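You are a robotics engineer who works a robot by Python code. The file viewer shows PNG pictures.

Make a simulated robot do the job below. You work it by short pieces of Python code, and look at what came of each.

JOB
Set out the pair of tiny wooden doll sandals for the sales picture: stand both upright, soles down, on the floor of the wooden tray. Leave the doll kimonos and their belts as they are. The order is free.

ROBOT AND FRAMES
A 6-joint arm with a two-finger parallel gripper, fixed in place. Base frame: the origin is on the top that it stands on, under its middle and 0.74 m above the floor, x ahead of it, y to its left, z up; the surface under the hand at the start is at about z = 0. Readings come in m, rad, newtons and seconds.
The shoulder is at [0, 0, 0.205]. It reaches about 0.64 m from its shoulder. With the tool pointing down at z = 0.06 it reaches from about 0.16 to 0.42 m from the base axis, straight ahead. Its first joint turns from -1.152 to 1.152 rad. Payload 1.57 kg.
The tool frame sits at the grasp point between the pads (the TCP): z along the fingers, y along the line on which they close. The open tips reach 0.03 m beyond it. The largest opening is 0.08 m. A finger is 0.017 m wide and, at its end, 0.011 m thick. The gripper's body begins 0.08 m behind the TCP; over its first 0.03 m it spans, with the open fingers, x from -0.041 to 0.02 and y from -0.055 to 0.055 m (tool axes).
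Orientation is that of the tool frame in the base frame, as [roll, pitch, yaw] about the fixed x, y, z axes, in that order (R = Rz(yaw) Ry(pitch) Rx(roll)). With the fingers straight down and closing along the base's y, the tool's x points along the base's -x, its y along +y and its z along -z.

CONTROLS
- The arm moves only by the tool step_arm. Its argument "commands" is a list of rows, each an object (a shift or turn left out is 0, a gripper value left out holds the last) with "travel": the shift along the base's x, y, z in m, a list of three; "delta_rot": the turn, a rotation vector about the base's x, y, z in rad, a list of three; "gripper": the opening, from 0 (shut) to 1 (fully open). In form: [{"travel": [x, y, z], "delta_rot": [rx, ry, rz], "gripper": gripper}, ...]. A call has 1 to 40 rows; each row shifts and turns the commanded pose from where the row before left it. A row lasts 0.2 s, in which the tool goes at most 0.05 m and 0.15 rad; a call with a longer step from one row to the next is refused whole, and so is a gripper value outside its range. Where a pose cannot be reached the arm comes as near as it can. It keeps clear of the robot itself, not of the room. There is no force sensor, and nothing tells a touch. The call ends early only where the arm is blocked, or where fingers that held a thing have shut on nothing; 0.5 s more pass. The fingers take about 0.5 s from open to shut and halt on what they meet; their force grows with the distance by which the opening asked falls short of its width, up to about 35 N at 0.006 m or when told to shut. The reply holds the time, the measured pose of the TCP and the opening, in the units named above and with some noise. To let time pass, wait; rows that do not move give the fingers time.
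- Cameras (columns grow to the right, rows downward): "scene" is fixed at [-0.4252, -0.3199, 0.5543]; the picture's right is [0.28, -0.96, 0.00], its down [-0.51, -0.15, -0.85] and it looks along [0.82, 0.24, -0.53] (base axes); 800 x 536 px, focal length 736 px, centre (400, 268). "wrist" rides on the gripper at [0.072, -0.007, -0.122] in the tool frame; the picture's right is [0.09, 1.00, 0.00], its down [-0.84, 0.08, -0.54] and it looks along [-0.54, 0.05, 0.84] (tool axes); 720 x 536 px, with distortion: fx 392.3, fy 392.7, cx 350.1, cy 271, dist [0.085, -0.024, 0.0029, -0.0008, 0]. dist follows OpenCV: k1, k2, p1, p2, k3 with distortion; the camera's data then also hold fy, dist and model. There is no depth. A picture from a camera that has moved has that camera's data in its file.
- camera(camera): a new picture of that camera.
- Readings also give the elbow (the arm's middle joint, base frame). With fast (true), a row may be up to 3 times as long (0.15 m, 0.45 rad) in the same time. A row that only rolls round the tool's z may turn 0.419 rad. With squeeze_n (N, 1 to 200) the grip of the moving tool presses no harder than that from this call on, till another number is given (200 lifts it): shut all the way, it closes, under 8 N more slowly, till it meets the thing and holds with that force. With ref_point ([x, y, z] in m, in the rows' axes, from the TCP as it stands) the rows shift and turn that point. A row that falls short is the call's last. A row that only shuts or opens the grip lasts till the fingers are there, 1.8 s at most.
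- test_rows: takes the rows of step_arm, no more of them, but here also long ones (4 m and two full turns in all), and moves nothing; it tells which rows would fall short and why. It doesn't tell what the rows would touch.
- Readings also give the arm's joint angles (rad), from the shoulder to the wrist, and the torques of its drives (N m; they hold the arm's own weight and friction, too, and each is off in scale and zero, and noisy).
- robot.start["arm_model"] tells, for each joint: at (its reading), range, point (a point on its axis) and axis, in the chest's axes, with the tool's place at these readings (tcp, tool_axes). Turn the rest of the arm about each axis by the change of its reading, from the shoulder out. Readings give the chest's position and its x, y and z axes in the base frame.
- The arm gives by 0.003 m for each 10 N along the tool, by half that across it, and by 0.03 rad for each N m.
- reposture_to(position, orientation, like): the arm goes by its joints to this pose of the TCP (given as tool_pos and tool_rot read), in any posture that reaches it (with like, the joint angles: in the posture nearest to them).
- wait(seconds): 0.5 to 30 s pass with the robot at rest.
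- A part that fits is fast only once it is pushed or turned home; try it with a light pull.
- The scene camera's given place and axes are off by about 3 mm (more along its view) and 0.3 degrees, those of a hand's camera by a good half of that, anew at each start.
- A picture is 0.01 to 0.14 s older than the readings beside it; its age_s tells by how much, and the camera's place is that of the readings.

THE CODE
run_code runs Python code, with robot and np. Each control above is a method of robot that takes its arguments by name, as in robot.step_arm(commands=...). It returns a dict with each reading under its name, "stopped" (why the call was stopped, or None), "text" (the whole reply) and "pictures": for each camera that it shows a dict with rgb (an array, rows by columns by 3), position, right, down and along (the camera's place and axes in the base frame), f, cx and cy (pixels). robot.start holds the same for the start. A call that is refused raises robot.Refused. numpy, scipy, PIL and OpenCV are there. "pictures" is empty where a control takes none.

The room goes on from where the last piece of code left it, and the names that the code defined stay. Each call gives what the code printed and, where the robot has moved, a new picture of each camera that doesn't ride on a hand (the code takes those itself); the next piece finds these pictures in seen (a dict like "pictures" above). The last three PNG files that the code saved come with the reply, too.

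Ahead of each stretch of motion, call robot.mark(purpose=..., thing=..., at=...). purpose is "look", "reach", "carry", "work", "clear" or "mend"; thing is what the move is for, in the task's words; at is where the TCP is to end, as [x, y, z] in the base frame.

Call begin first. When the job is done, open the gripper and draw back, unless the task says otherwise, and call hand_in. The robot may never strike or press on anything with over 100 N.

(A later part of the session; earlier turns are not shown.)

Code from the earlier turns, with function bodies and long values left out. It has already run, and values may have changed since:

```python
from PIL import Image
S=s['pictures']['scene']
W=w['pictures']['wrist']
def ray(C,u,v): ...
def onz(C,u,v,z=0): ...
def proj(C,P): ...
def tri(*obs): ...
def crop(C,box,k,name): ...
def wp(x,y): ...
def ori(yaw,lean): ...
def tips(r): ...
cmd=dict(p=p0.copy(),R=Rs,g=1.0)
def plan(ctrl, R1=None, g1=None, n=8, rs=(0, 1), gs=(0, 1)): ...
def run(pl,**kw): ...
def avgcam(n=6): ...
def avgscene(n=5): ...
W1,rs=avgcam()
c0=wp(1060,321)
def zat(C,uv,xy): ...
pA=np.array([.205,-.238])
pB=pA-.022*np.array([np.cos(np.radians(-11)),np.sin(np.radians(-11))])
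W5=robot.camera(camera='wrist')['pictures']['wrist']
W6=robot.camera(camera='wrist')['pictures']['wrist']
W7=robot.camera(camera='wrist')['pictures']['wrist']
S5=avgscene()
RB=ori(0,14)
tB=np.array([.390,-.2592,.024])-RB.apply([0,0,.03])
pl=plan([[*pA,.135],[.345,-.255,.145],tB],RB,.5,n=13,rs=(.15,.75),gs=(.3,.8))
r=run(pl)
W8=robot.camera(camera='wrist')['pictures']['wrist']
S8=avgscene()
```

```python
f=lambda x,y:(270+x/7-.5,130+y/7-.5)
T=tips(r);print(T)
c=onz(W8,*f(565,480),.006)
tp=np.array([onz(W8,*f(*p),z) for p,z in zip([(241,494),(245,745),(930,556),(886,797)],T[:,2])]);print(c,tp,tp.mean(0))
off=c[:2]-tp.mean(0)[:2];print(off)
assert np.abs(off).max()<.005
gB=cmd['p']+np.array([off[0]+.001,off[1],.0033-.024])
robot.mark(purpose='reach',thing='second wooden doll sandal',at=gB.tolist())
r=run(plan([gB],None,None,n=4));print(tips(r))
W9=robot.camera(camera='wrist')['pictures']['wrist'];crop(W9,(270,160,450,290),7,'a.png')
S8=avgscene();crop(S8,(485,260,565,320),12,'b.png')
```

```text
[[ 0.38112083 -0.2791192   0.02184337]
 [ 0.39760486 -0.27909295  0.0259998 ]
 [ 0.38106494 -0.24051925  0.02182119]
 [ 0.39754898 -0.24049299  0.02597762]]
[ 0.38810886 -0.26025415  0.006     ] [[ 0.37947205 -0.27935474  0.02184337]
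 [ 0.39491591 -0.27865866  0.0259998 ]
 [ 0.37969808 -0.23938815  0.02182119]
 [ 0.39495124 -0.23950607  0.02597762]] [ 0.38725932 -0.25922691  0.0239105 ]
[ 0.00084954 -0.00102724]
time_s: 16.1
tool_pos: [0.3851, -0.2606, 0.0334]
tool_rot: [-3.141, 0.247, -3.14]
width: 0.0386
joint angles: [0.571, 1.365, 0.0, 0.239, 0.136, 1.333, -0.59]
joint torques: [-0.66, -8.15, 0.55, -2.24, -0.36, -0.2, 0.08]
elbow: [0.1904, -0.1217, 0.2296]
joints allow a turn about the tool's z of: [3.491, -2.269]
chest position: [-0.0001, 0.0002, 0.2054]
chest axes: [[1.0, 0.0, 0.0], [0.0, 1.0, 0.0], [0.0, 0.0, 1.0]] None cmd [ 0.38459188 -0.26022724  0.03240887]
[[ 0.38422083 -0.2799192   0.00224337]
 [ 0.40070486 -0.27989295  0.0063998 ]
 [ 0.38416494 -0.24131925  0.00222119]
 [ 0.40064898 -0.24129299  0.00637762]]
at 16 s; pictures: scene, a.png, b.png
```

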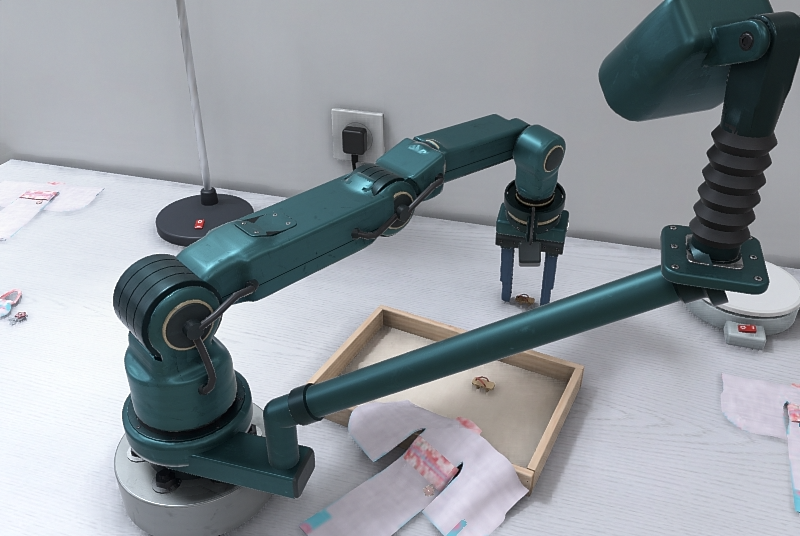

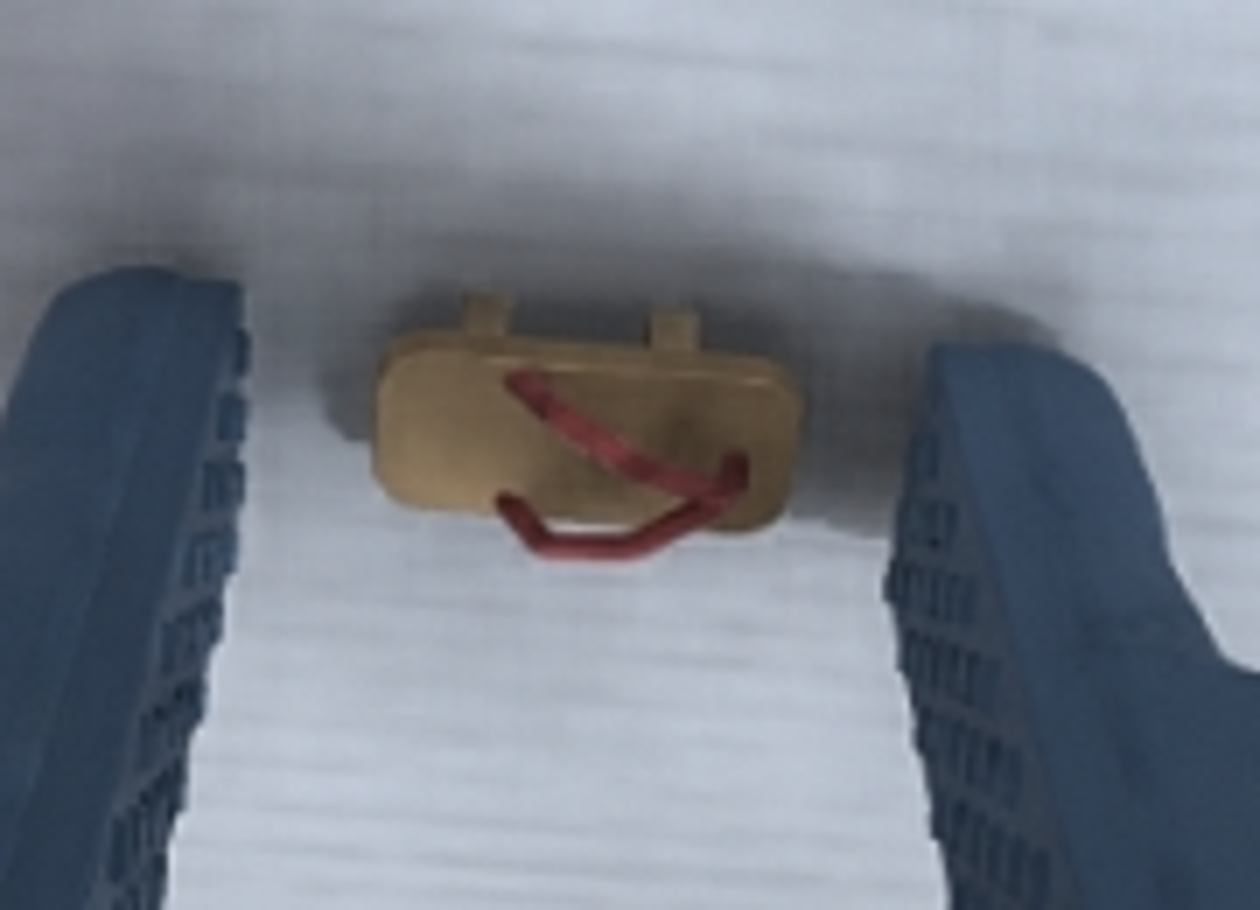

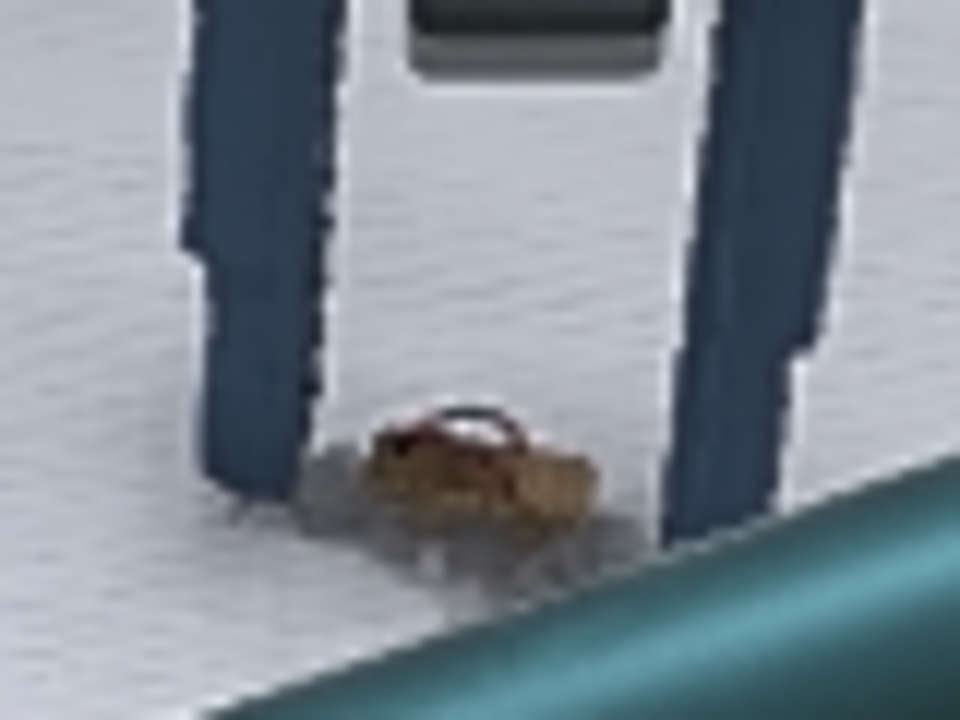

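```python
gB=cmd['p']+[0,0,-.0012]
robot.mark(purpose='reach',thing='second wooden doll sandal',at=gB.tolist())
r=robot.step_arm(commands=[dict(travel=[0,0,-.0012]),dict(gripper=0.0)],squeeze_n=5);cmd['g']=0.0;cmd['p']=gB;print(r['text'],tips(r));rgB=r
W10=robot.camera(camera='wrist')['pictures']['wrist'];crop(W10,(270,160,450,290),7,'a.png')
S8=avgscene();crop(S8,(485,260,565,320),12,'b.png')
```

```text
time_s: 17.5
tool_pos: [0.384, -0.2609, 0.0303]
tool_rot: [-3.141, 0.246, -3.14]
width: 0.0248
joint angles: [0.569, 1.367, 0.0, 0.241, 0.136, 1.33, -0.59]
joint torques: [-0.3, -8.51, 0.51, -2.3, -0.33, -0.13, 0.04]
elbow: [0.1904, -0.1217, 0.2296]
joints allow a turn about the tool's z of: [3.491, -2.269]
chest position: [-0.0001, 0.0002, 0.2054]
chest axes: [[1.0, 0.0, 0.0], [0.0, 1.0, 0.0], [0.0, 0.0, 1.0]] [[ 0.38307968 -0.27331926 -0.00085967]
 [ 0.39956786 -0.273293    0.00328028]
 [ 0.38304376 -0.24851929 -0.00087392]
 [ 0.39953194 -0.24849303  0.00326602]]
at 18 s; pictures: scene, a.png, b.png
```

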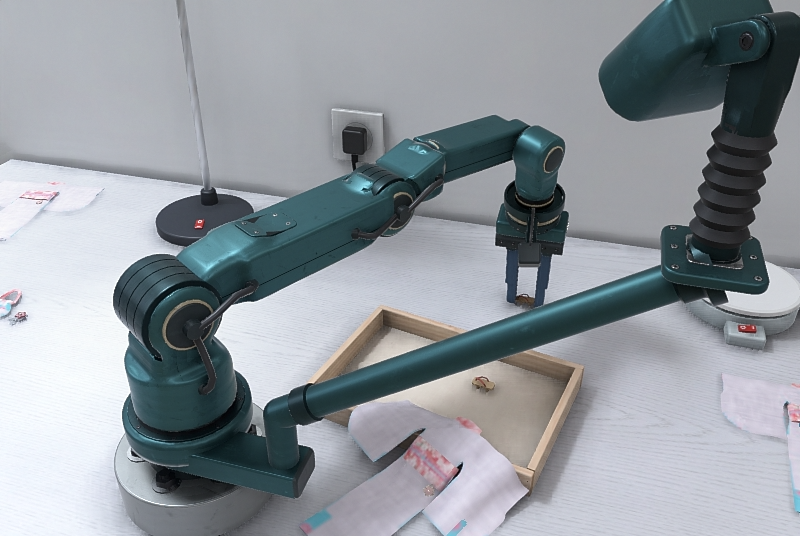

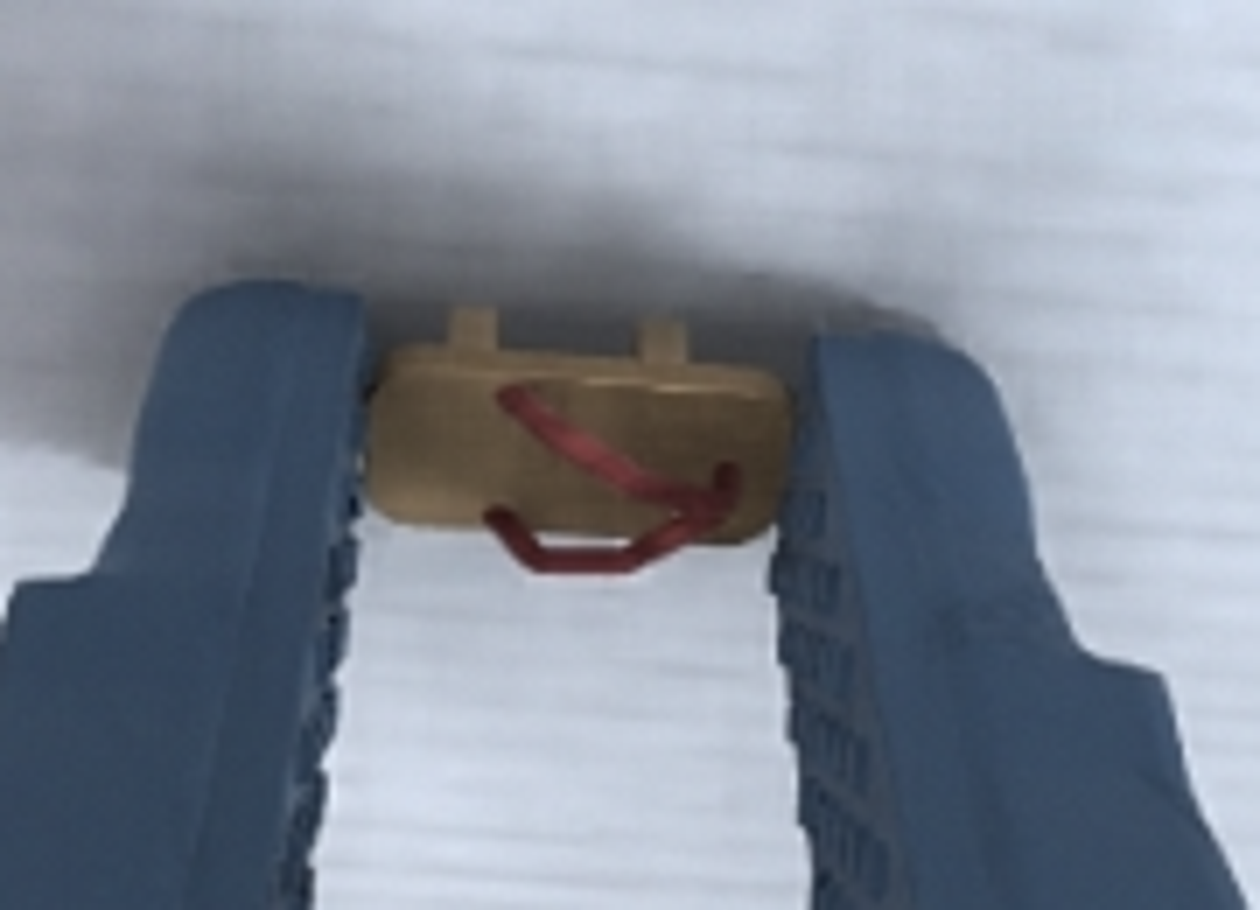

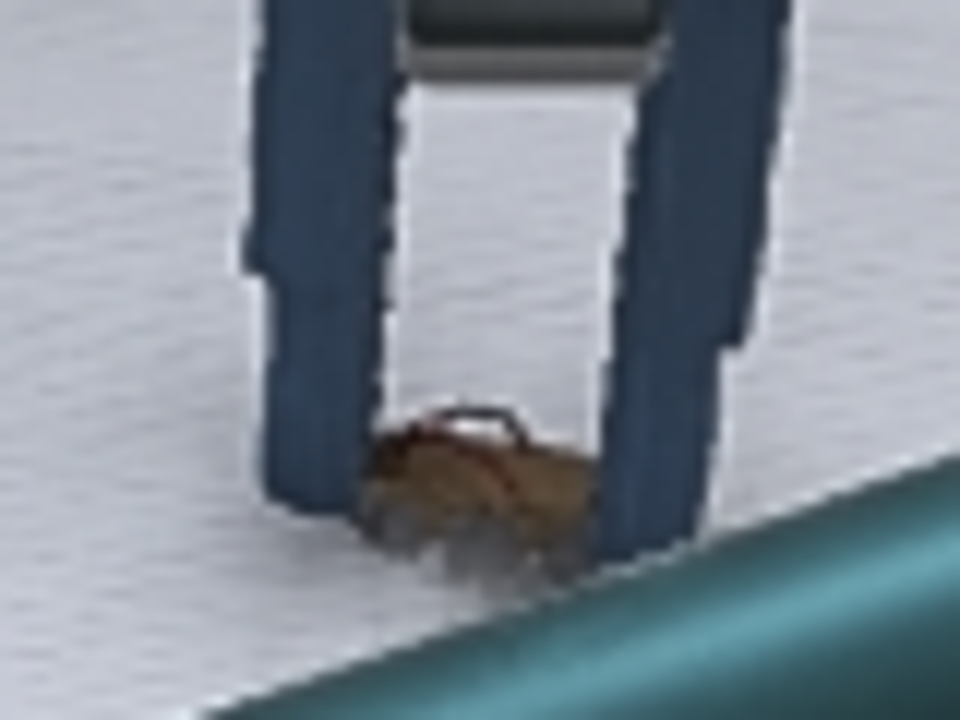

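```python
for z in (.06,.075,.09): print(z,[onz(S,*uv,z).round(3) for uv in [(192,456),(297,476),(310,447),(284,460)]])
def onx(C,u,v,x):
    p,d=ray(C,u,v);return p+d*(x-p[0])/d[0]
for x in (-.03,0,.03): print([onx(S,*uv,x).round(3) for uv in [(281,412),(480,345),(690,281)]])
for z in (.25,.28,.3): print([onz(S,*uv,z).round(3) for uv in [(662,226),(760,239),(768,285),(662,272)]])
RB2=ori(-11,14);e=np.array([np.cos(np.radians(-11)),np.sin(np.radians(-11))]);qB=pB-.005*e
pl=plan([[cmd['p'][0]-.004,cmd['p'][1],.13],[*qB,.145],[*qB,.048]],RB2,None,n=14,rs=(.1,.85))
print(pl[2].round(3),robot.test_rows(commands=pl[0]+[dict(travel=[0,0,-.014])])['text'])
for dx in (.02,.04,.06,.08): print(dx,robot.test_rows(commands=pl[0]+[dict(travel=[-dx,0,0])])['text'])
print('cam',np.array([*qB,.035])+RB2.apply([.072,-.007,-.122]))
```

```text
0.06 [array([-0.023, -0.009,  0.06 ]), array([-0.018, -0.109,  0.06 ]), array([ 0.017, -0.107,  0.06 ]), array([-0.004, -0.09 ,  0.06 ])]
0.075 [array([-0.035, -0.018,  0.075]), array([-0.031, -0.115,  0.075]), array([ 0.003, -0.113,  0.075]), array([-0.017, -0.097,  0.075])]
0.09 [array([-0.047, -0.028,  0.09 ]), array([-0.043, -0.122,  0.09 ]), array([-0.01, -0.12,  0.09]), array([-0.03 , -0.104,  0.09 ])]
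[array([-0.03 , -0.107,  0.145]), array([-0.03 , -0.262,  0.246]), array([-0.03 , -0.383,  0.319])]
[array([ 0.   , -0.09 ,  0.114]), array([ 0.   , -0.258,  0.223]), array([ 0.   , -0.387,  0.302])]
[array([ 0.03 , -0.074,  0.083]), array([ 0.03 , -0.253,  0.199]), array([ 0.03 , -0.392,  0.284])]
[array([ 0.172, -0.382,  0.25 ]), array([ 0.171, -0.46 ,  0.25 ]), array([ 0.097, -0.457,  0.25 ]), array([ 0.094, -0.381,  0.25 ])]
[array([ 0.113, -0.376,  0.28 ]), array([ 0.112, -0.446,  0.28 ]), array([ 0.046, -0.444,  0.28 ]), array([ 0.043, -0.375,  0.28 ])]
[array([ 0.074, -0.372,  0.3  ]), array([ 0.073, -0.437,  0.3  ]), array([ 0.011, -0.435,  0.3  ]), array([ 0.009, -0.371,  0.3  ])]
[[ 0.384 -0.26   0.035]
 [ 0.383 -0.26   0.045]
 [ 0.377 -0.259  0.061]
 [ 0.363 -0.258  0.079]
 [ 0.342 -0.255  0.095]
 [ 0.315 -0.251  0.106]
 [ 0.284 -0.247  0.113]
 [ 0.253 -0.243  0.113]
 [ 0.224 -0.239  0.107]
 [ 0.201 -0.236  0.094]
 [ 0.186 -0.234  0.077]
 [ 0.18  -0.233  0.062]
 [ 0.179 -0.233  0.052]
 [ 0.178 -0.233  0.048]] every row is in reach
0.02 every row is in reach
0.04 every row is in reach
0.06 every row is in reach
0.08 would fall short: row 15 (row 15: joint 1 at its end (1 is at the shoulder); short by 0.019 m and 0.0 rad; no clear posture reaches the last pose from here; it does with the tool turned by [-0.244, 0.052, -0.07] rad about the base axes)
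cam [ 0.07961045 -0.22075776  0.1359577 ]
at 18 s; pictures: scene
```

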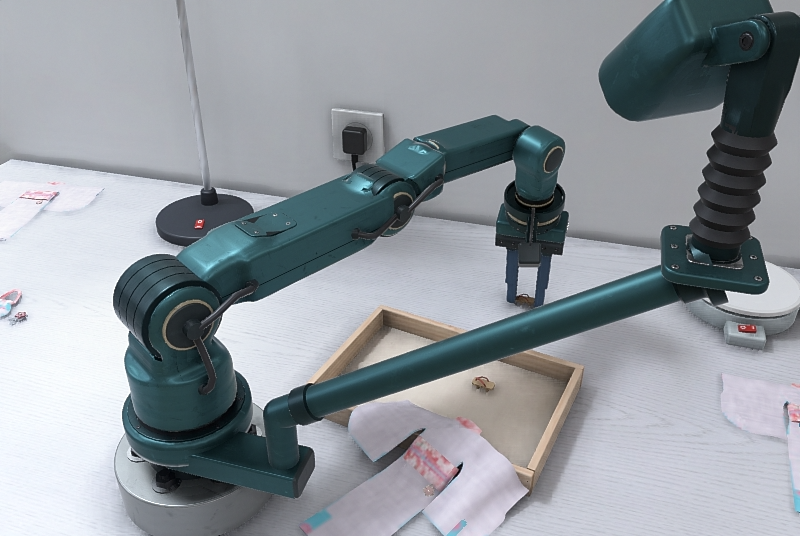

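```python
robot.mark(purpose='carry',thing='second wooden doll sandal',at=[*qB,.035])
r=run(pl)
W11=robot.camera(camera='wrist')['pictures']['wrist'];crop(W11,(270,160,450,290),7,'a.png');Image.fromarray(W11['rgb']).save('c.png')
S9=avgscene();crop(S9,(440,355,520,415),12,'b.png')
```

```text
time_s: 20.7
tool_pos: [0.1784, -0.2335, 0.0497]
tool_rot: [-3.138, 0.243, 2.95]
width: 0.0245
joint angles: [0.901, 0.457, 0.0, 1.983, 0.307, 0.534, -0.96]
joint torques: [-0.48, -4.79, 0.48, -1.32, -0.11, -0.15, 0.07]
elbow: [0.0735, -0.0968, 0.399]
joints allow a turn about the tool's z of: [3.84, -1.92]
chest position: [-0.0001, 0.0002, 0.2054]
chest axes: [[1.0, 0.0, 0.0], [0.0, 1.0, 0.0], [0.0, 0.0, 1.0]] None cmd [ 0.17849607 -0.23284816  0.048     ]
at 21 s; pictures: scene, a.png, c.png, b.png
```

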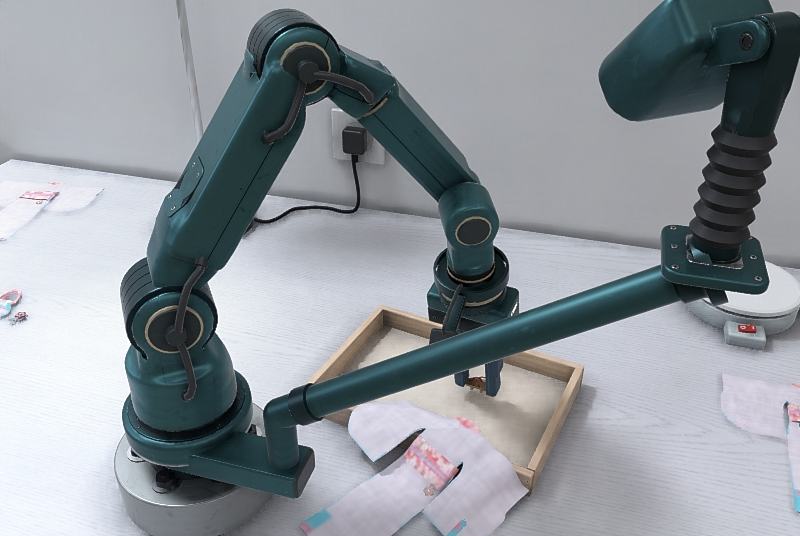

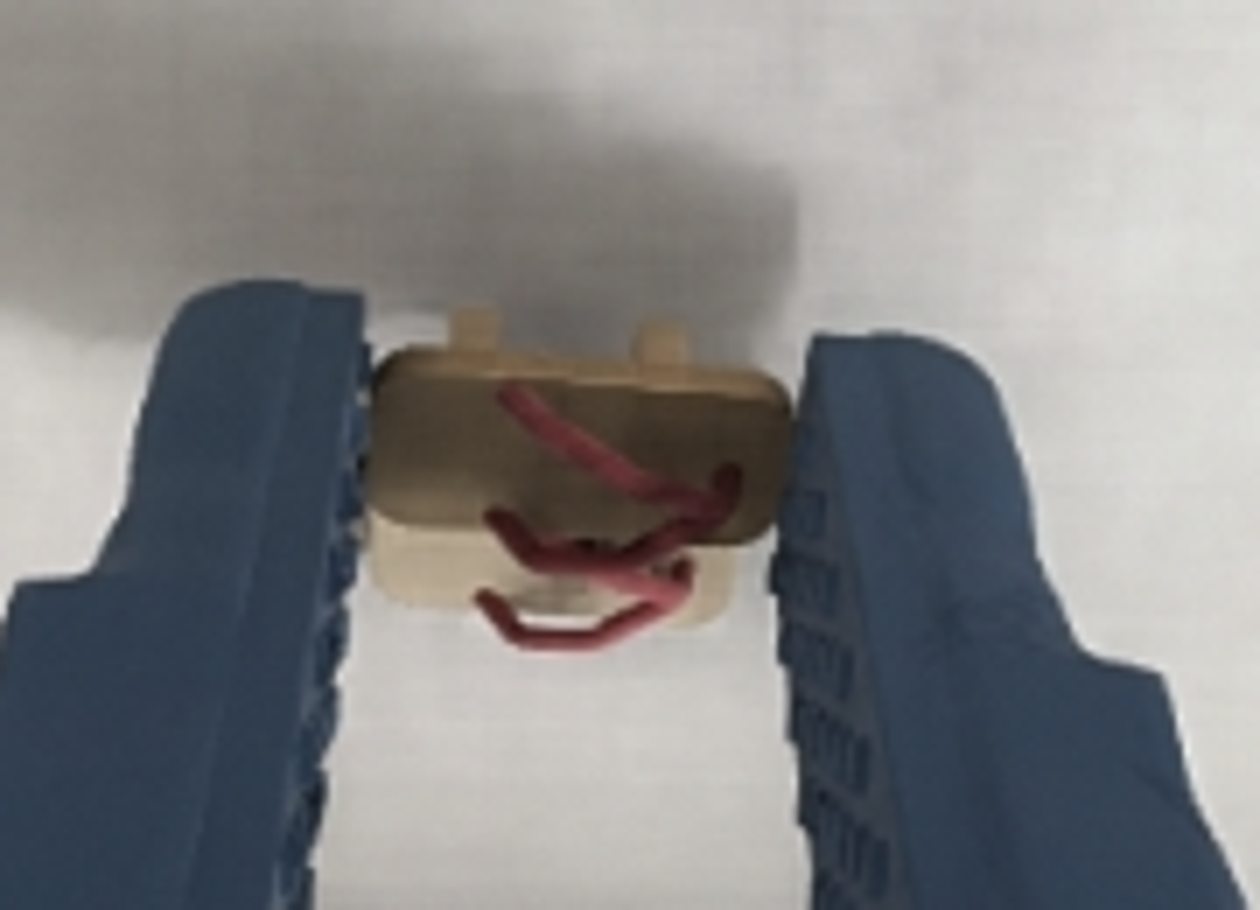

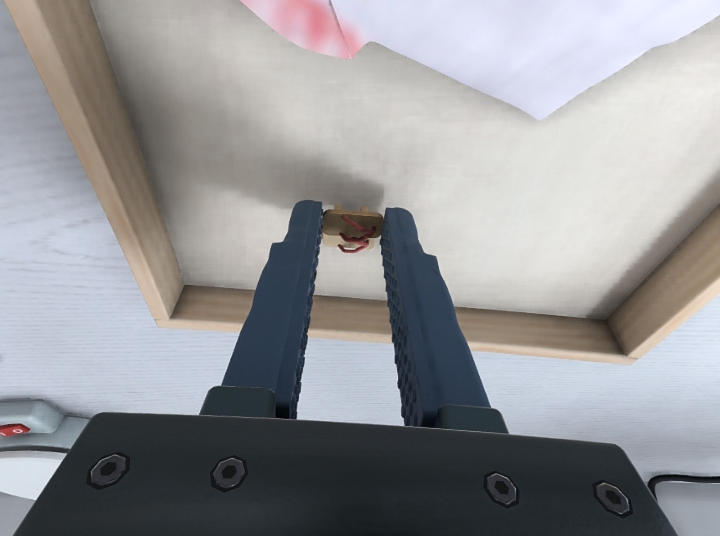

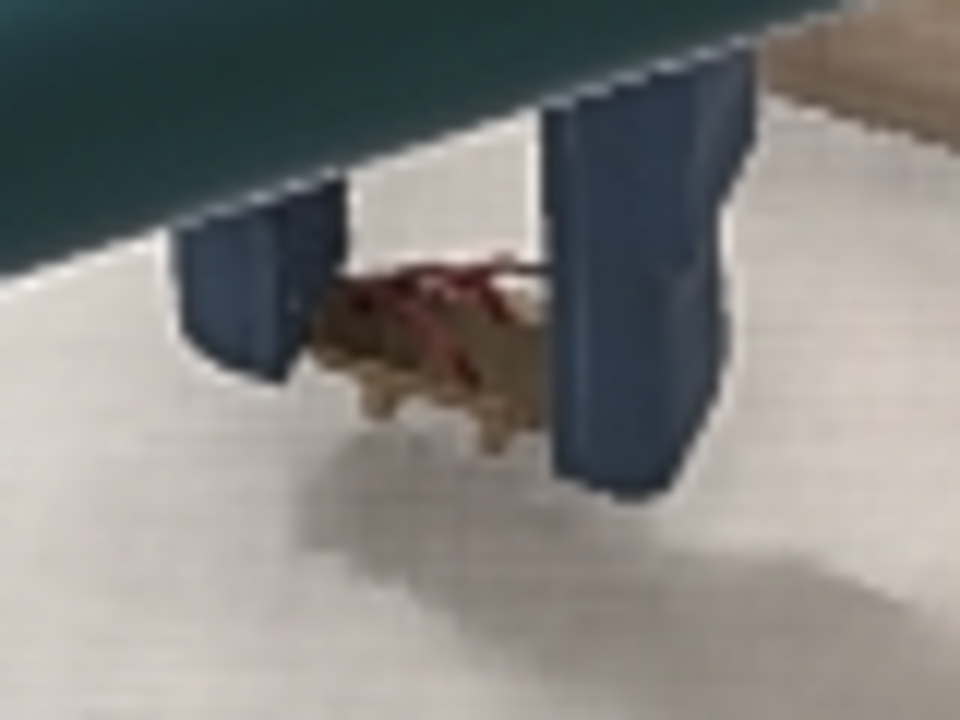

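```python
g=lambda x,y:(270+x/7-.5,160+y/7-.5)
a=onz(W11,*g(485,597),.010);b=onz(W11,*g(495,517),.024);print(a,b,(a-b)[:2]@e)
assert (a-b)[:2]@e>.018
r=run(plan([[*qB,.035]],None,None,n=4))
W12=robot.camera(camera='wrist')['pictures']['wrist'];crop(W12,(270,160,450,290),7,'a.png')
S9=avgscene();crop(S9,(440,355,520,415),12,'b.png')
```

```text
[ 0.20803578 -0.24315427  0.01      ] [ 0.18870824 -0.23948739  0.024     ] 0.01967211371314267
time_s: 21.8
tool_pos: [0.1779, -0.2332, 0.036]
tool_rot: [-3.138, 0.243, 2.948]
width: 0.0245
joint angles: [0.899, 0.504, 0.0, 1.995, 0.339, 0.478, -0.995]
joint torques: [0.17, -4.87, 0.53, -1.19, -0.09, -0.14, 0.0]
elbow: [0.0803, -0.1038, 0.39]
joints allow a turn about the tool's z of: [4.014, -1.92]
chest position: [-0.0001, 0.0002, 0.2054]
chest axes: [[1.0, 0.0, 0.0], [0.0, 1.0, 0.0], [0.0, 0.0, 1.0]] None cmd [ 0.17849607 -0.23284816  0.035     ]
at 22 s; pictures: scene, a.png, b.png
```

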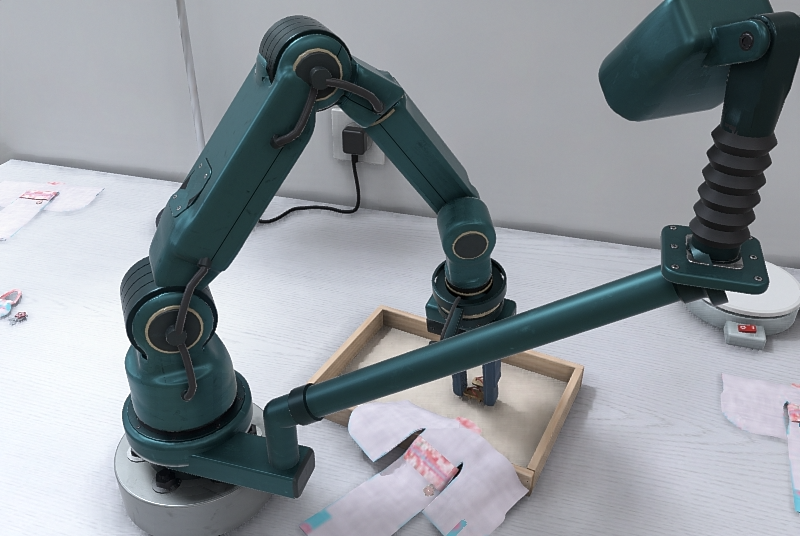

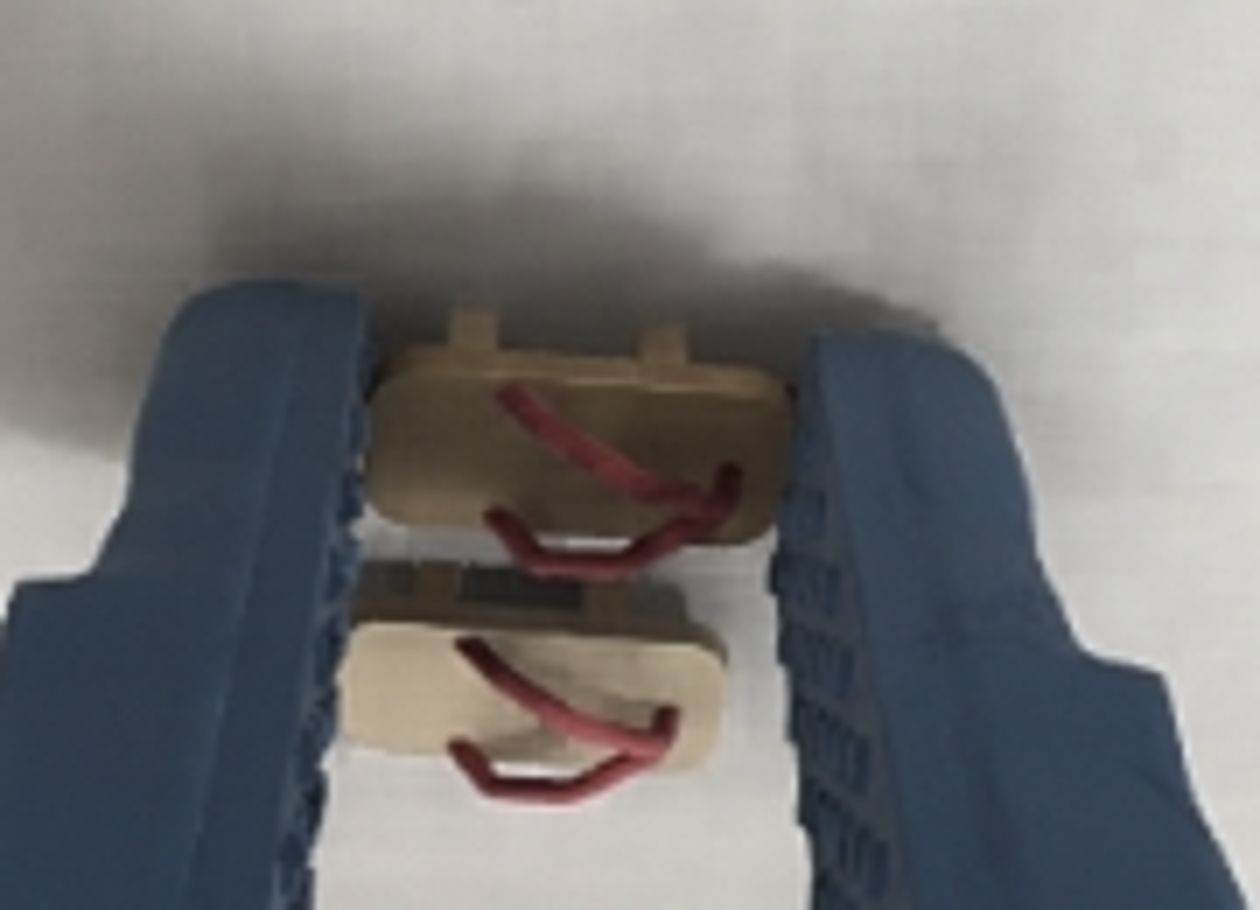

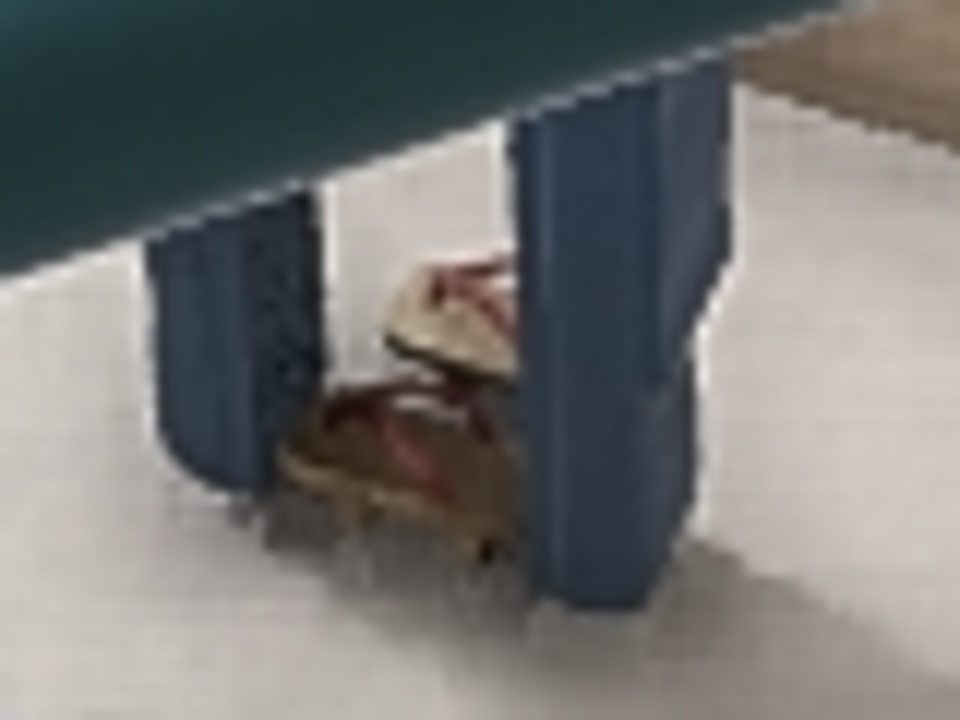

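```python
r=run(plan([[*qB,.0342]],None,None,n=1))
robot.mark(purpose='clear',thing='second wooden doll sandal',at=[*qB,.0342])
r=robot.step_arm(commands=[dict(gripper=.5)]);cmd['g']=.5;print(r['text'])
W13=robot.camera(camera='wrist')['pictures']['wrist'];crop(W13,(270,160,450,290),7,'a.png')
S9=avgscene();crop(S9,(440,355,520,415),12,'b.png')
```

```text
time_s: 22.1
tool_pos: [0.1779, -0.2334, 0.0356]
tool_rot: [-3.138, 0.243, 2.948]
width: 0.0245
joint angles: [0.899, 0.504, 0.0, 1.997, 0.342, 0.475, -0.998]
joint torques: [-0.13, -5.4, 0.49, -0.8, -0.09, 0.02, -0.01]
elbow: [0.0803, -0.1038, 0.39]
joints allow a turn about the tool's z of: [4.014, -1.92]
chest position: [-0.0001, 0.0002, 0.2054]
chest axes: [[1.0, 0.0, 0.0], [0.0, 1.0, 0.0], [0.0, 0.0, 1.0]] None cmd [ 0.17849607 -0.23284816  0.0342    ]
time_s: 22.7
tool_pos: [0.1793, -0.2334, 0.0364]
tool_rot: [-3.138, 0.243, 2.948]
width: 0.0393
joint angles: [0.897, 0.506, 0.0, 1.995, 0.34, 0.476, -0.995]
joint torques: [-0.78, -4.07, 0.51, -1.54, -0.05, 0.02, 0.07]
elbow: [0.0803, -0.1038, 0.39]
joints allow a turn about the tool's z of: [4.014, -1.92]
chest position: [-0.0001, 0.0002, 0.2054]
chest axes: [[1.0, 0.0, 0.0], [0.0, 1.0, 0.0], [0.0, 0.0, 1.0]]
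at 23 s; pictures: scene, a.png, b.png
```

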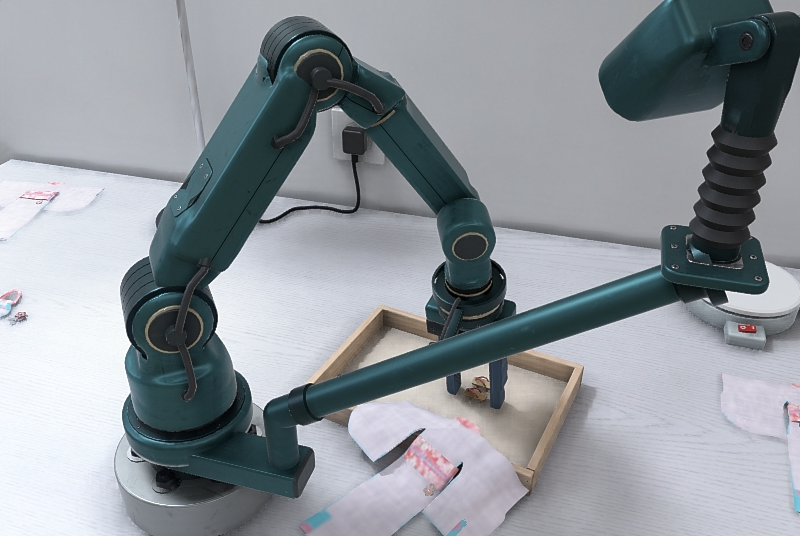

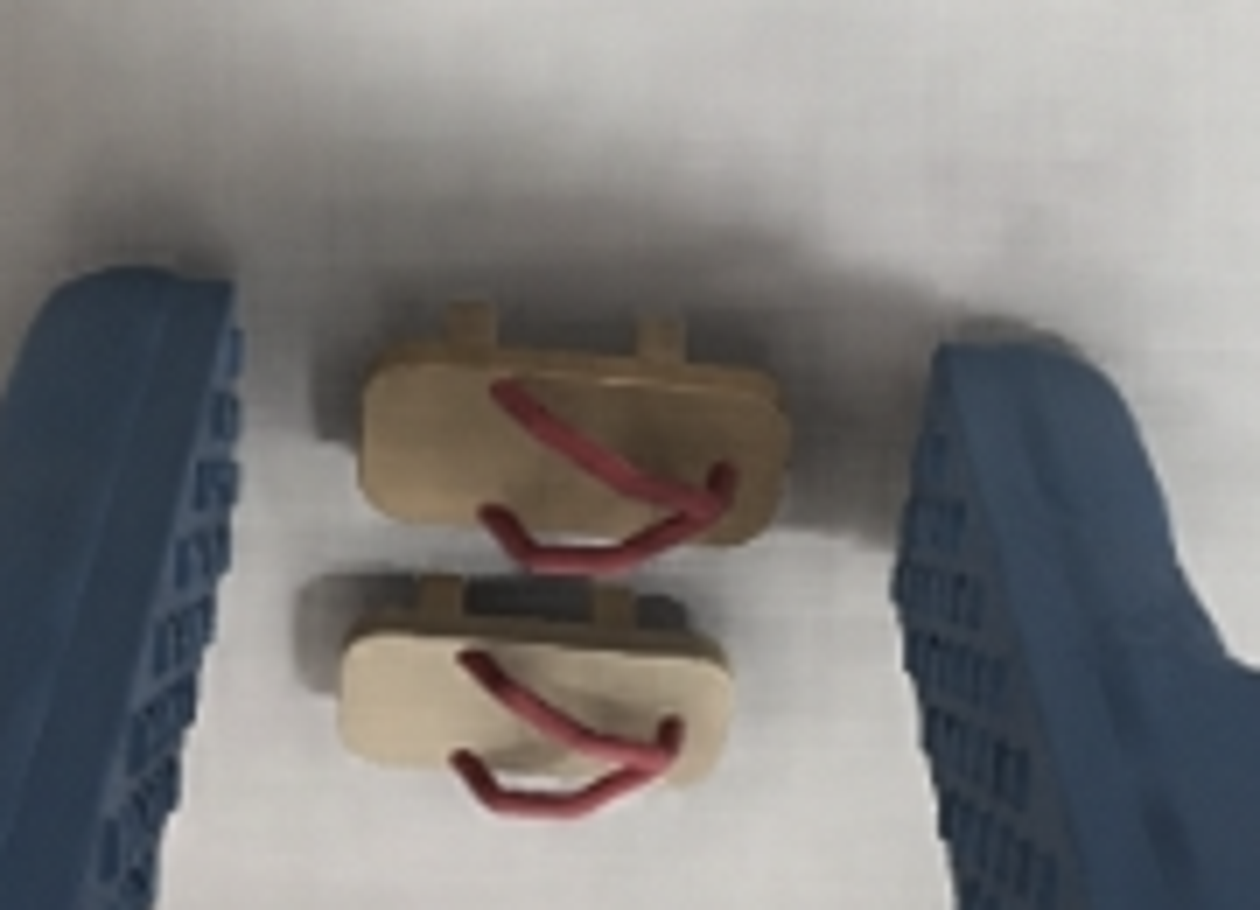

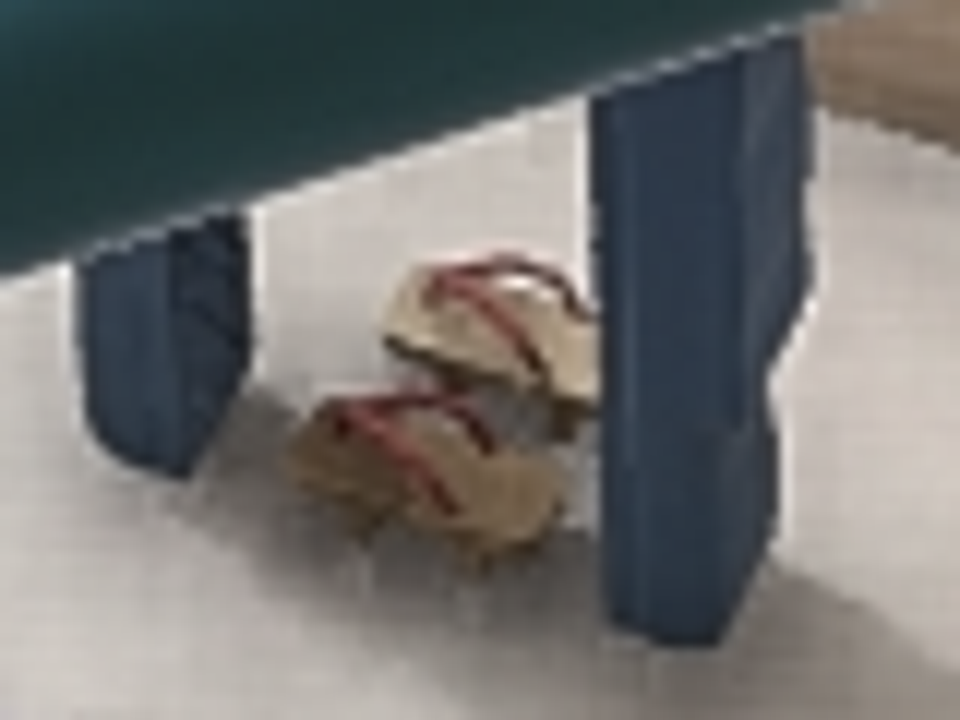

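```python
end=[.215,-.20,.17]
robot.mark(purpose='clear',thing='pair of wooden doll sandals',at=end)
r=run(plan([[*qB,.12],end],ori(-11,0),1.0,n=8,rs=(.2,1),gs=(.25,.9)))
W14=robot.camera(camera='wrist')['pictures']['wrist'];Image.fromarray(W14['rgb']).save('a.png')
S10=avgscene();crop(S10,(440,355,520,415),12,'b.png')
```

```text
time_s: 24.7
tool_pos: [0.2156, -0.2017, 0.17]
tool_rot: [-3.138, 0.0, 2.949]
width: 0.0773
joint angles: [0.611, 0.349, 0.0, 1.482, -0.003, 1.312, -0.419]
joint torques: [-0.54, -4.85, 0.5, -2.34, -0.43, 0.16, 0.07]
elbow: [0.0806, -0.0593, 0.41]
joints allow a turn about the tool's z of: [3.316, -2.443]
chest position: [-0.0001, 0.0002, 0.2054]
chest axes: [[1.0, 0.0, 0.0], [0.0, 1.0, 0.0], [0.0, 0.0, 1.0]] None cmd [ 0.215 -0.2    0.17 ]
at 25 s; pictures: scene, a.png, b.png
```

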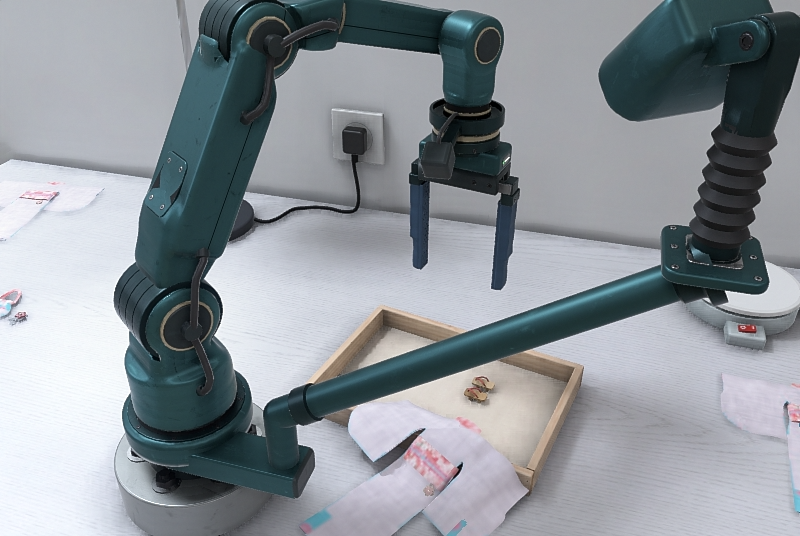

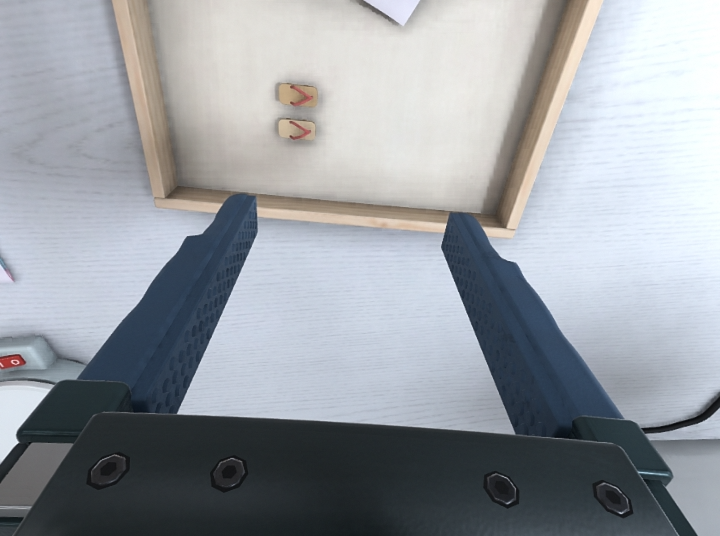

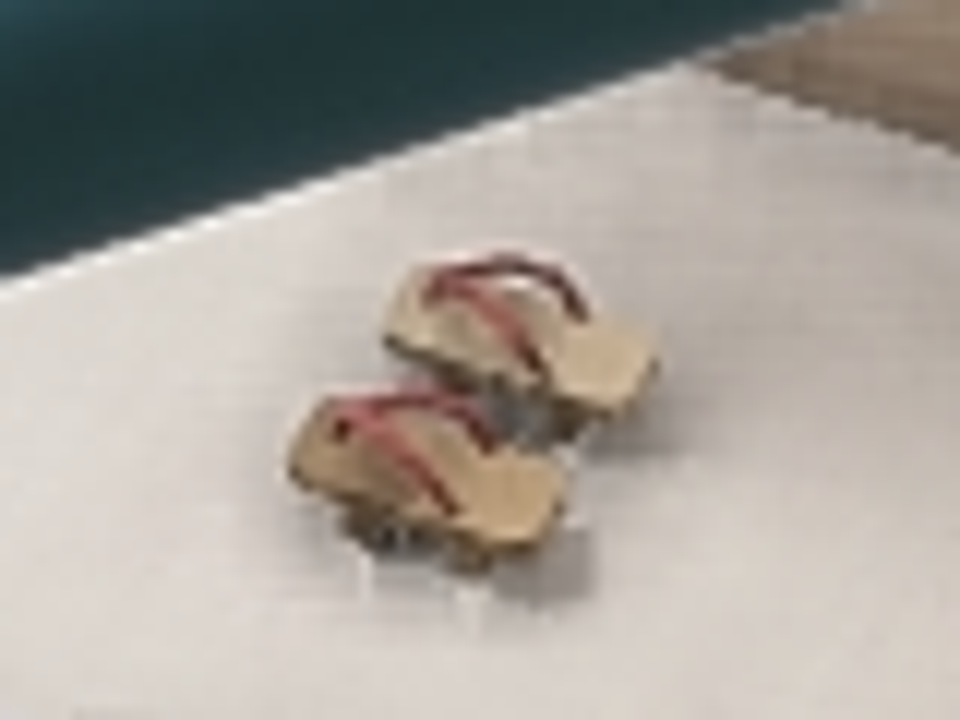

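Request:
hand_in()

```text
Handed in.
```

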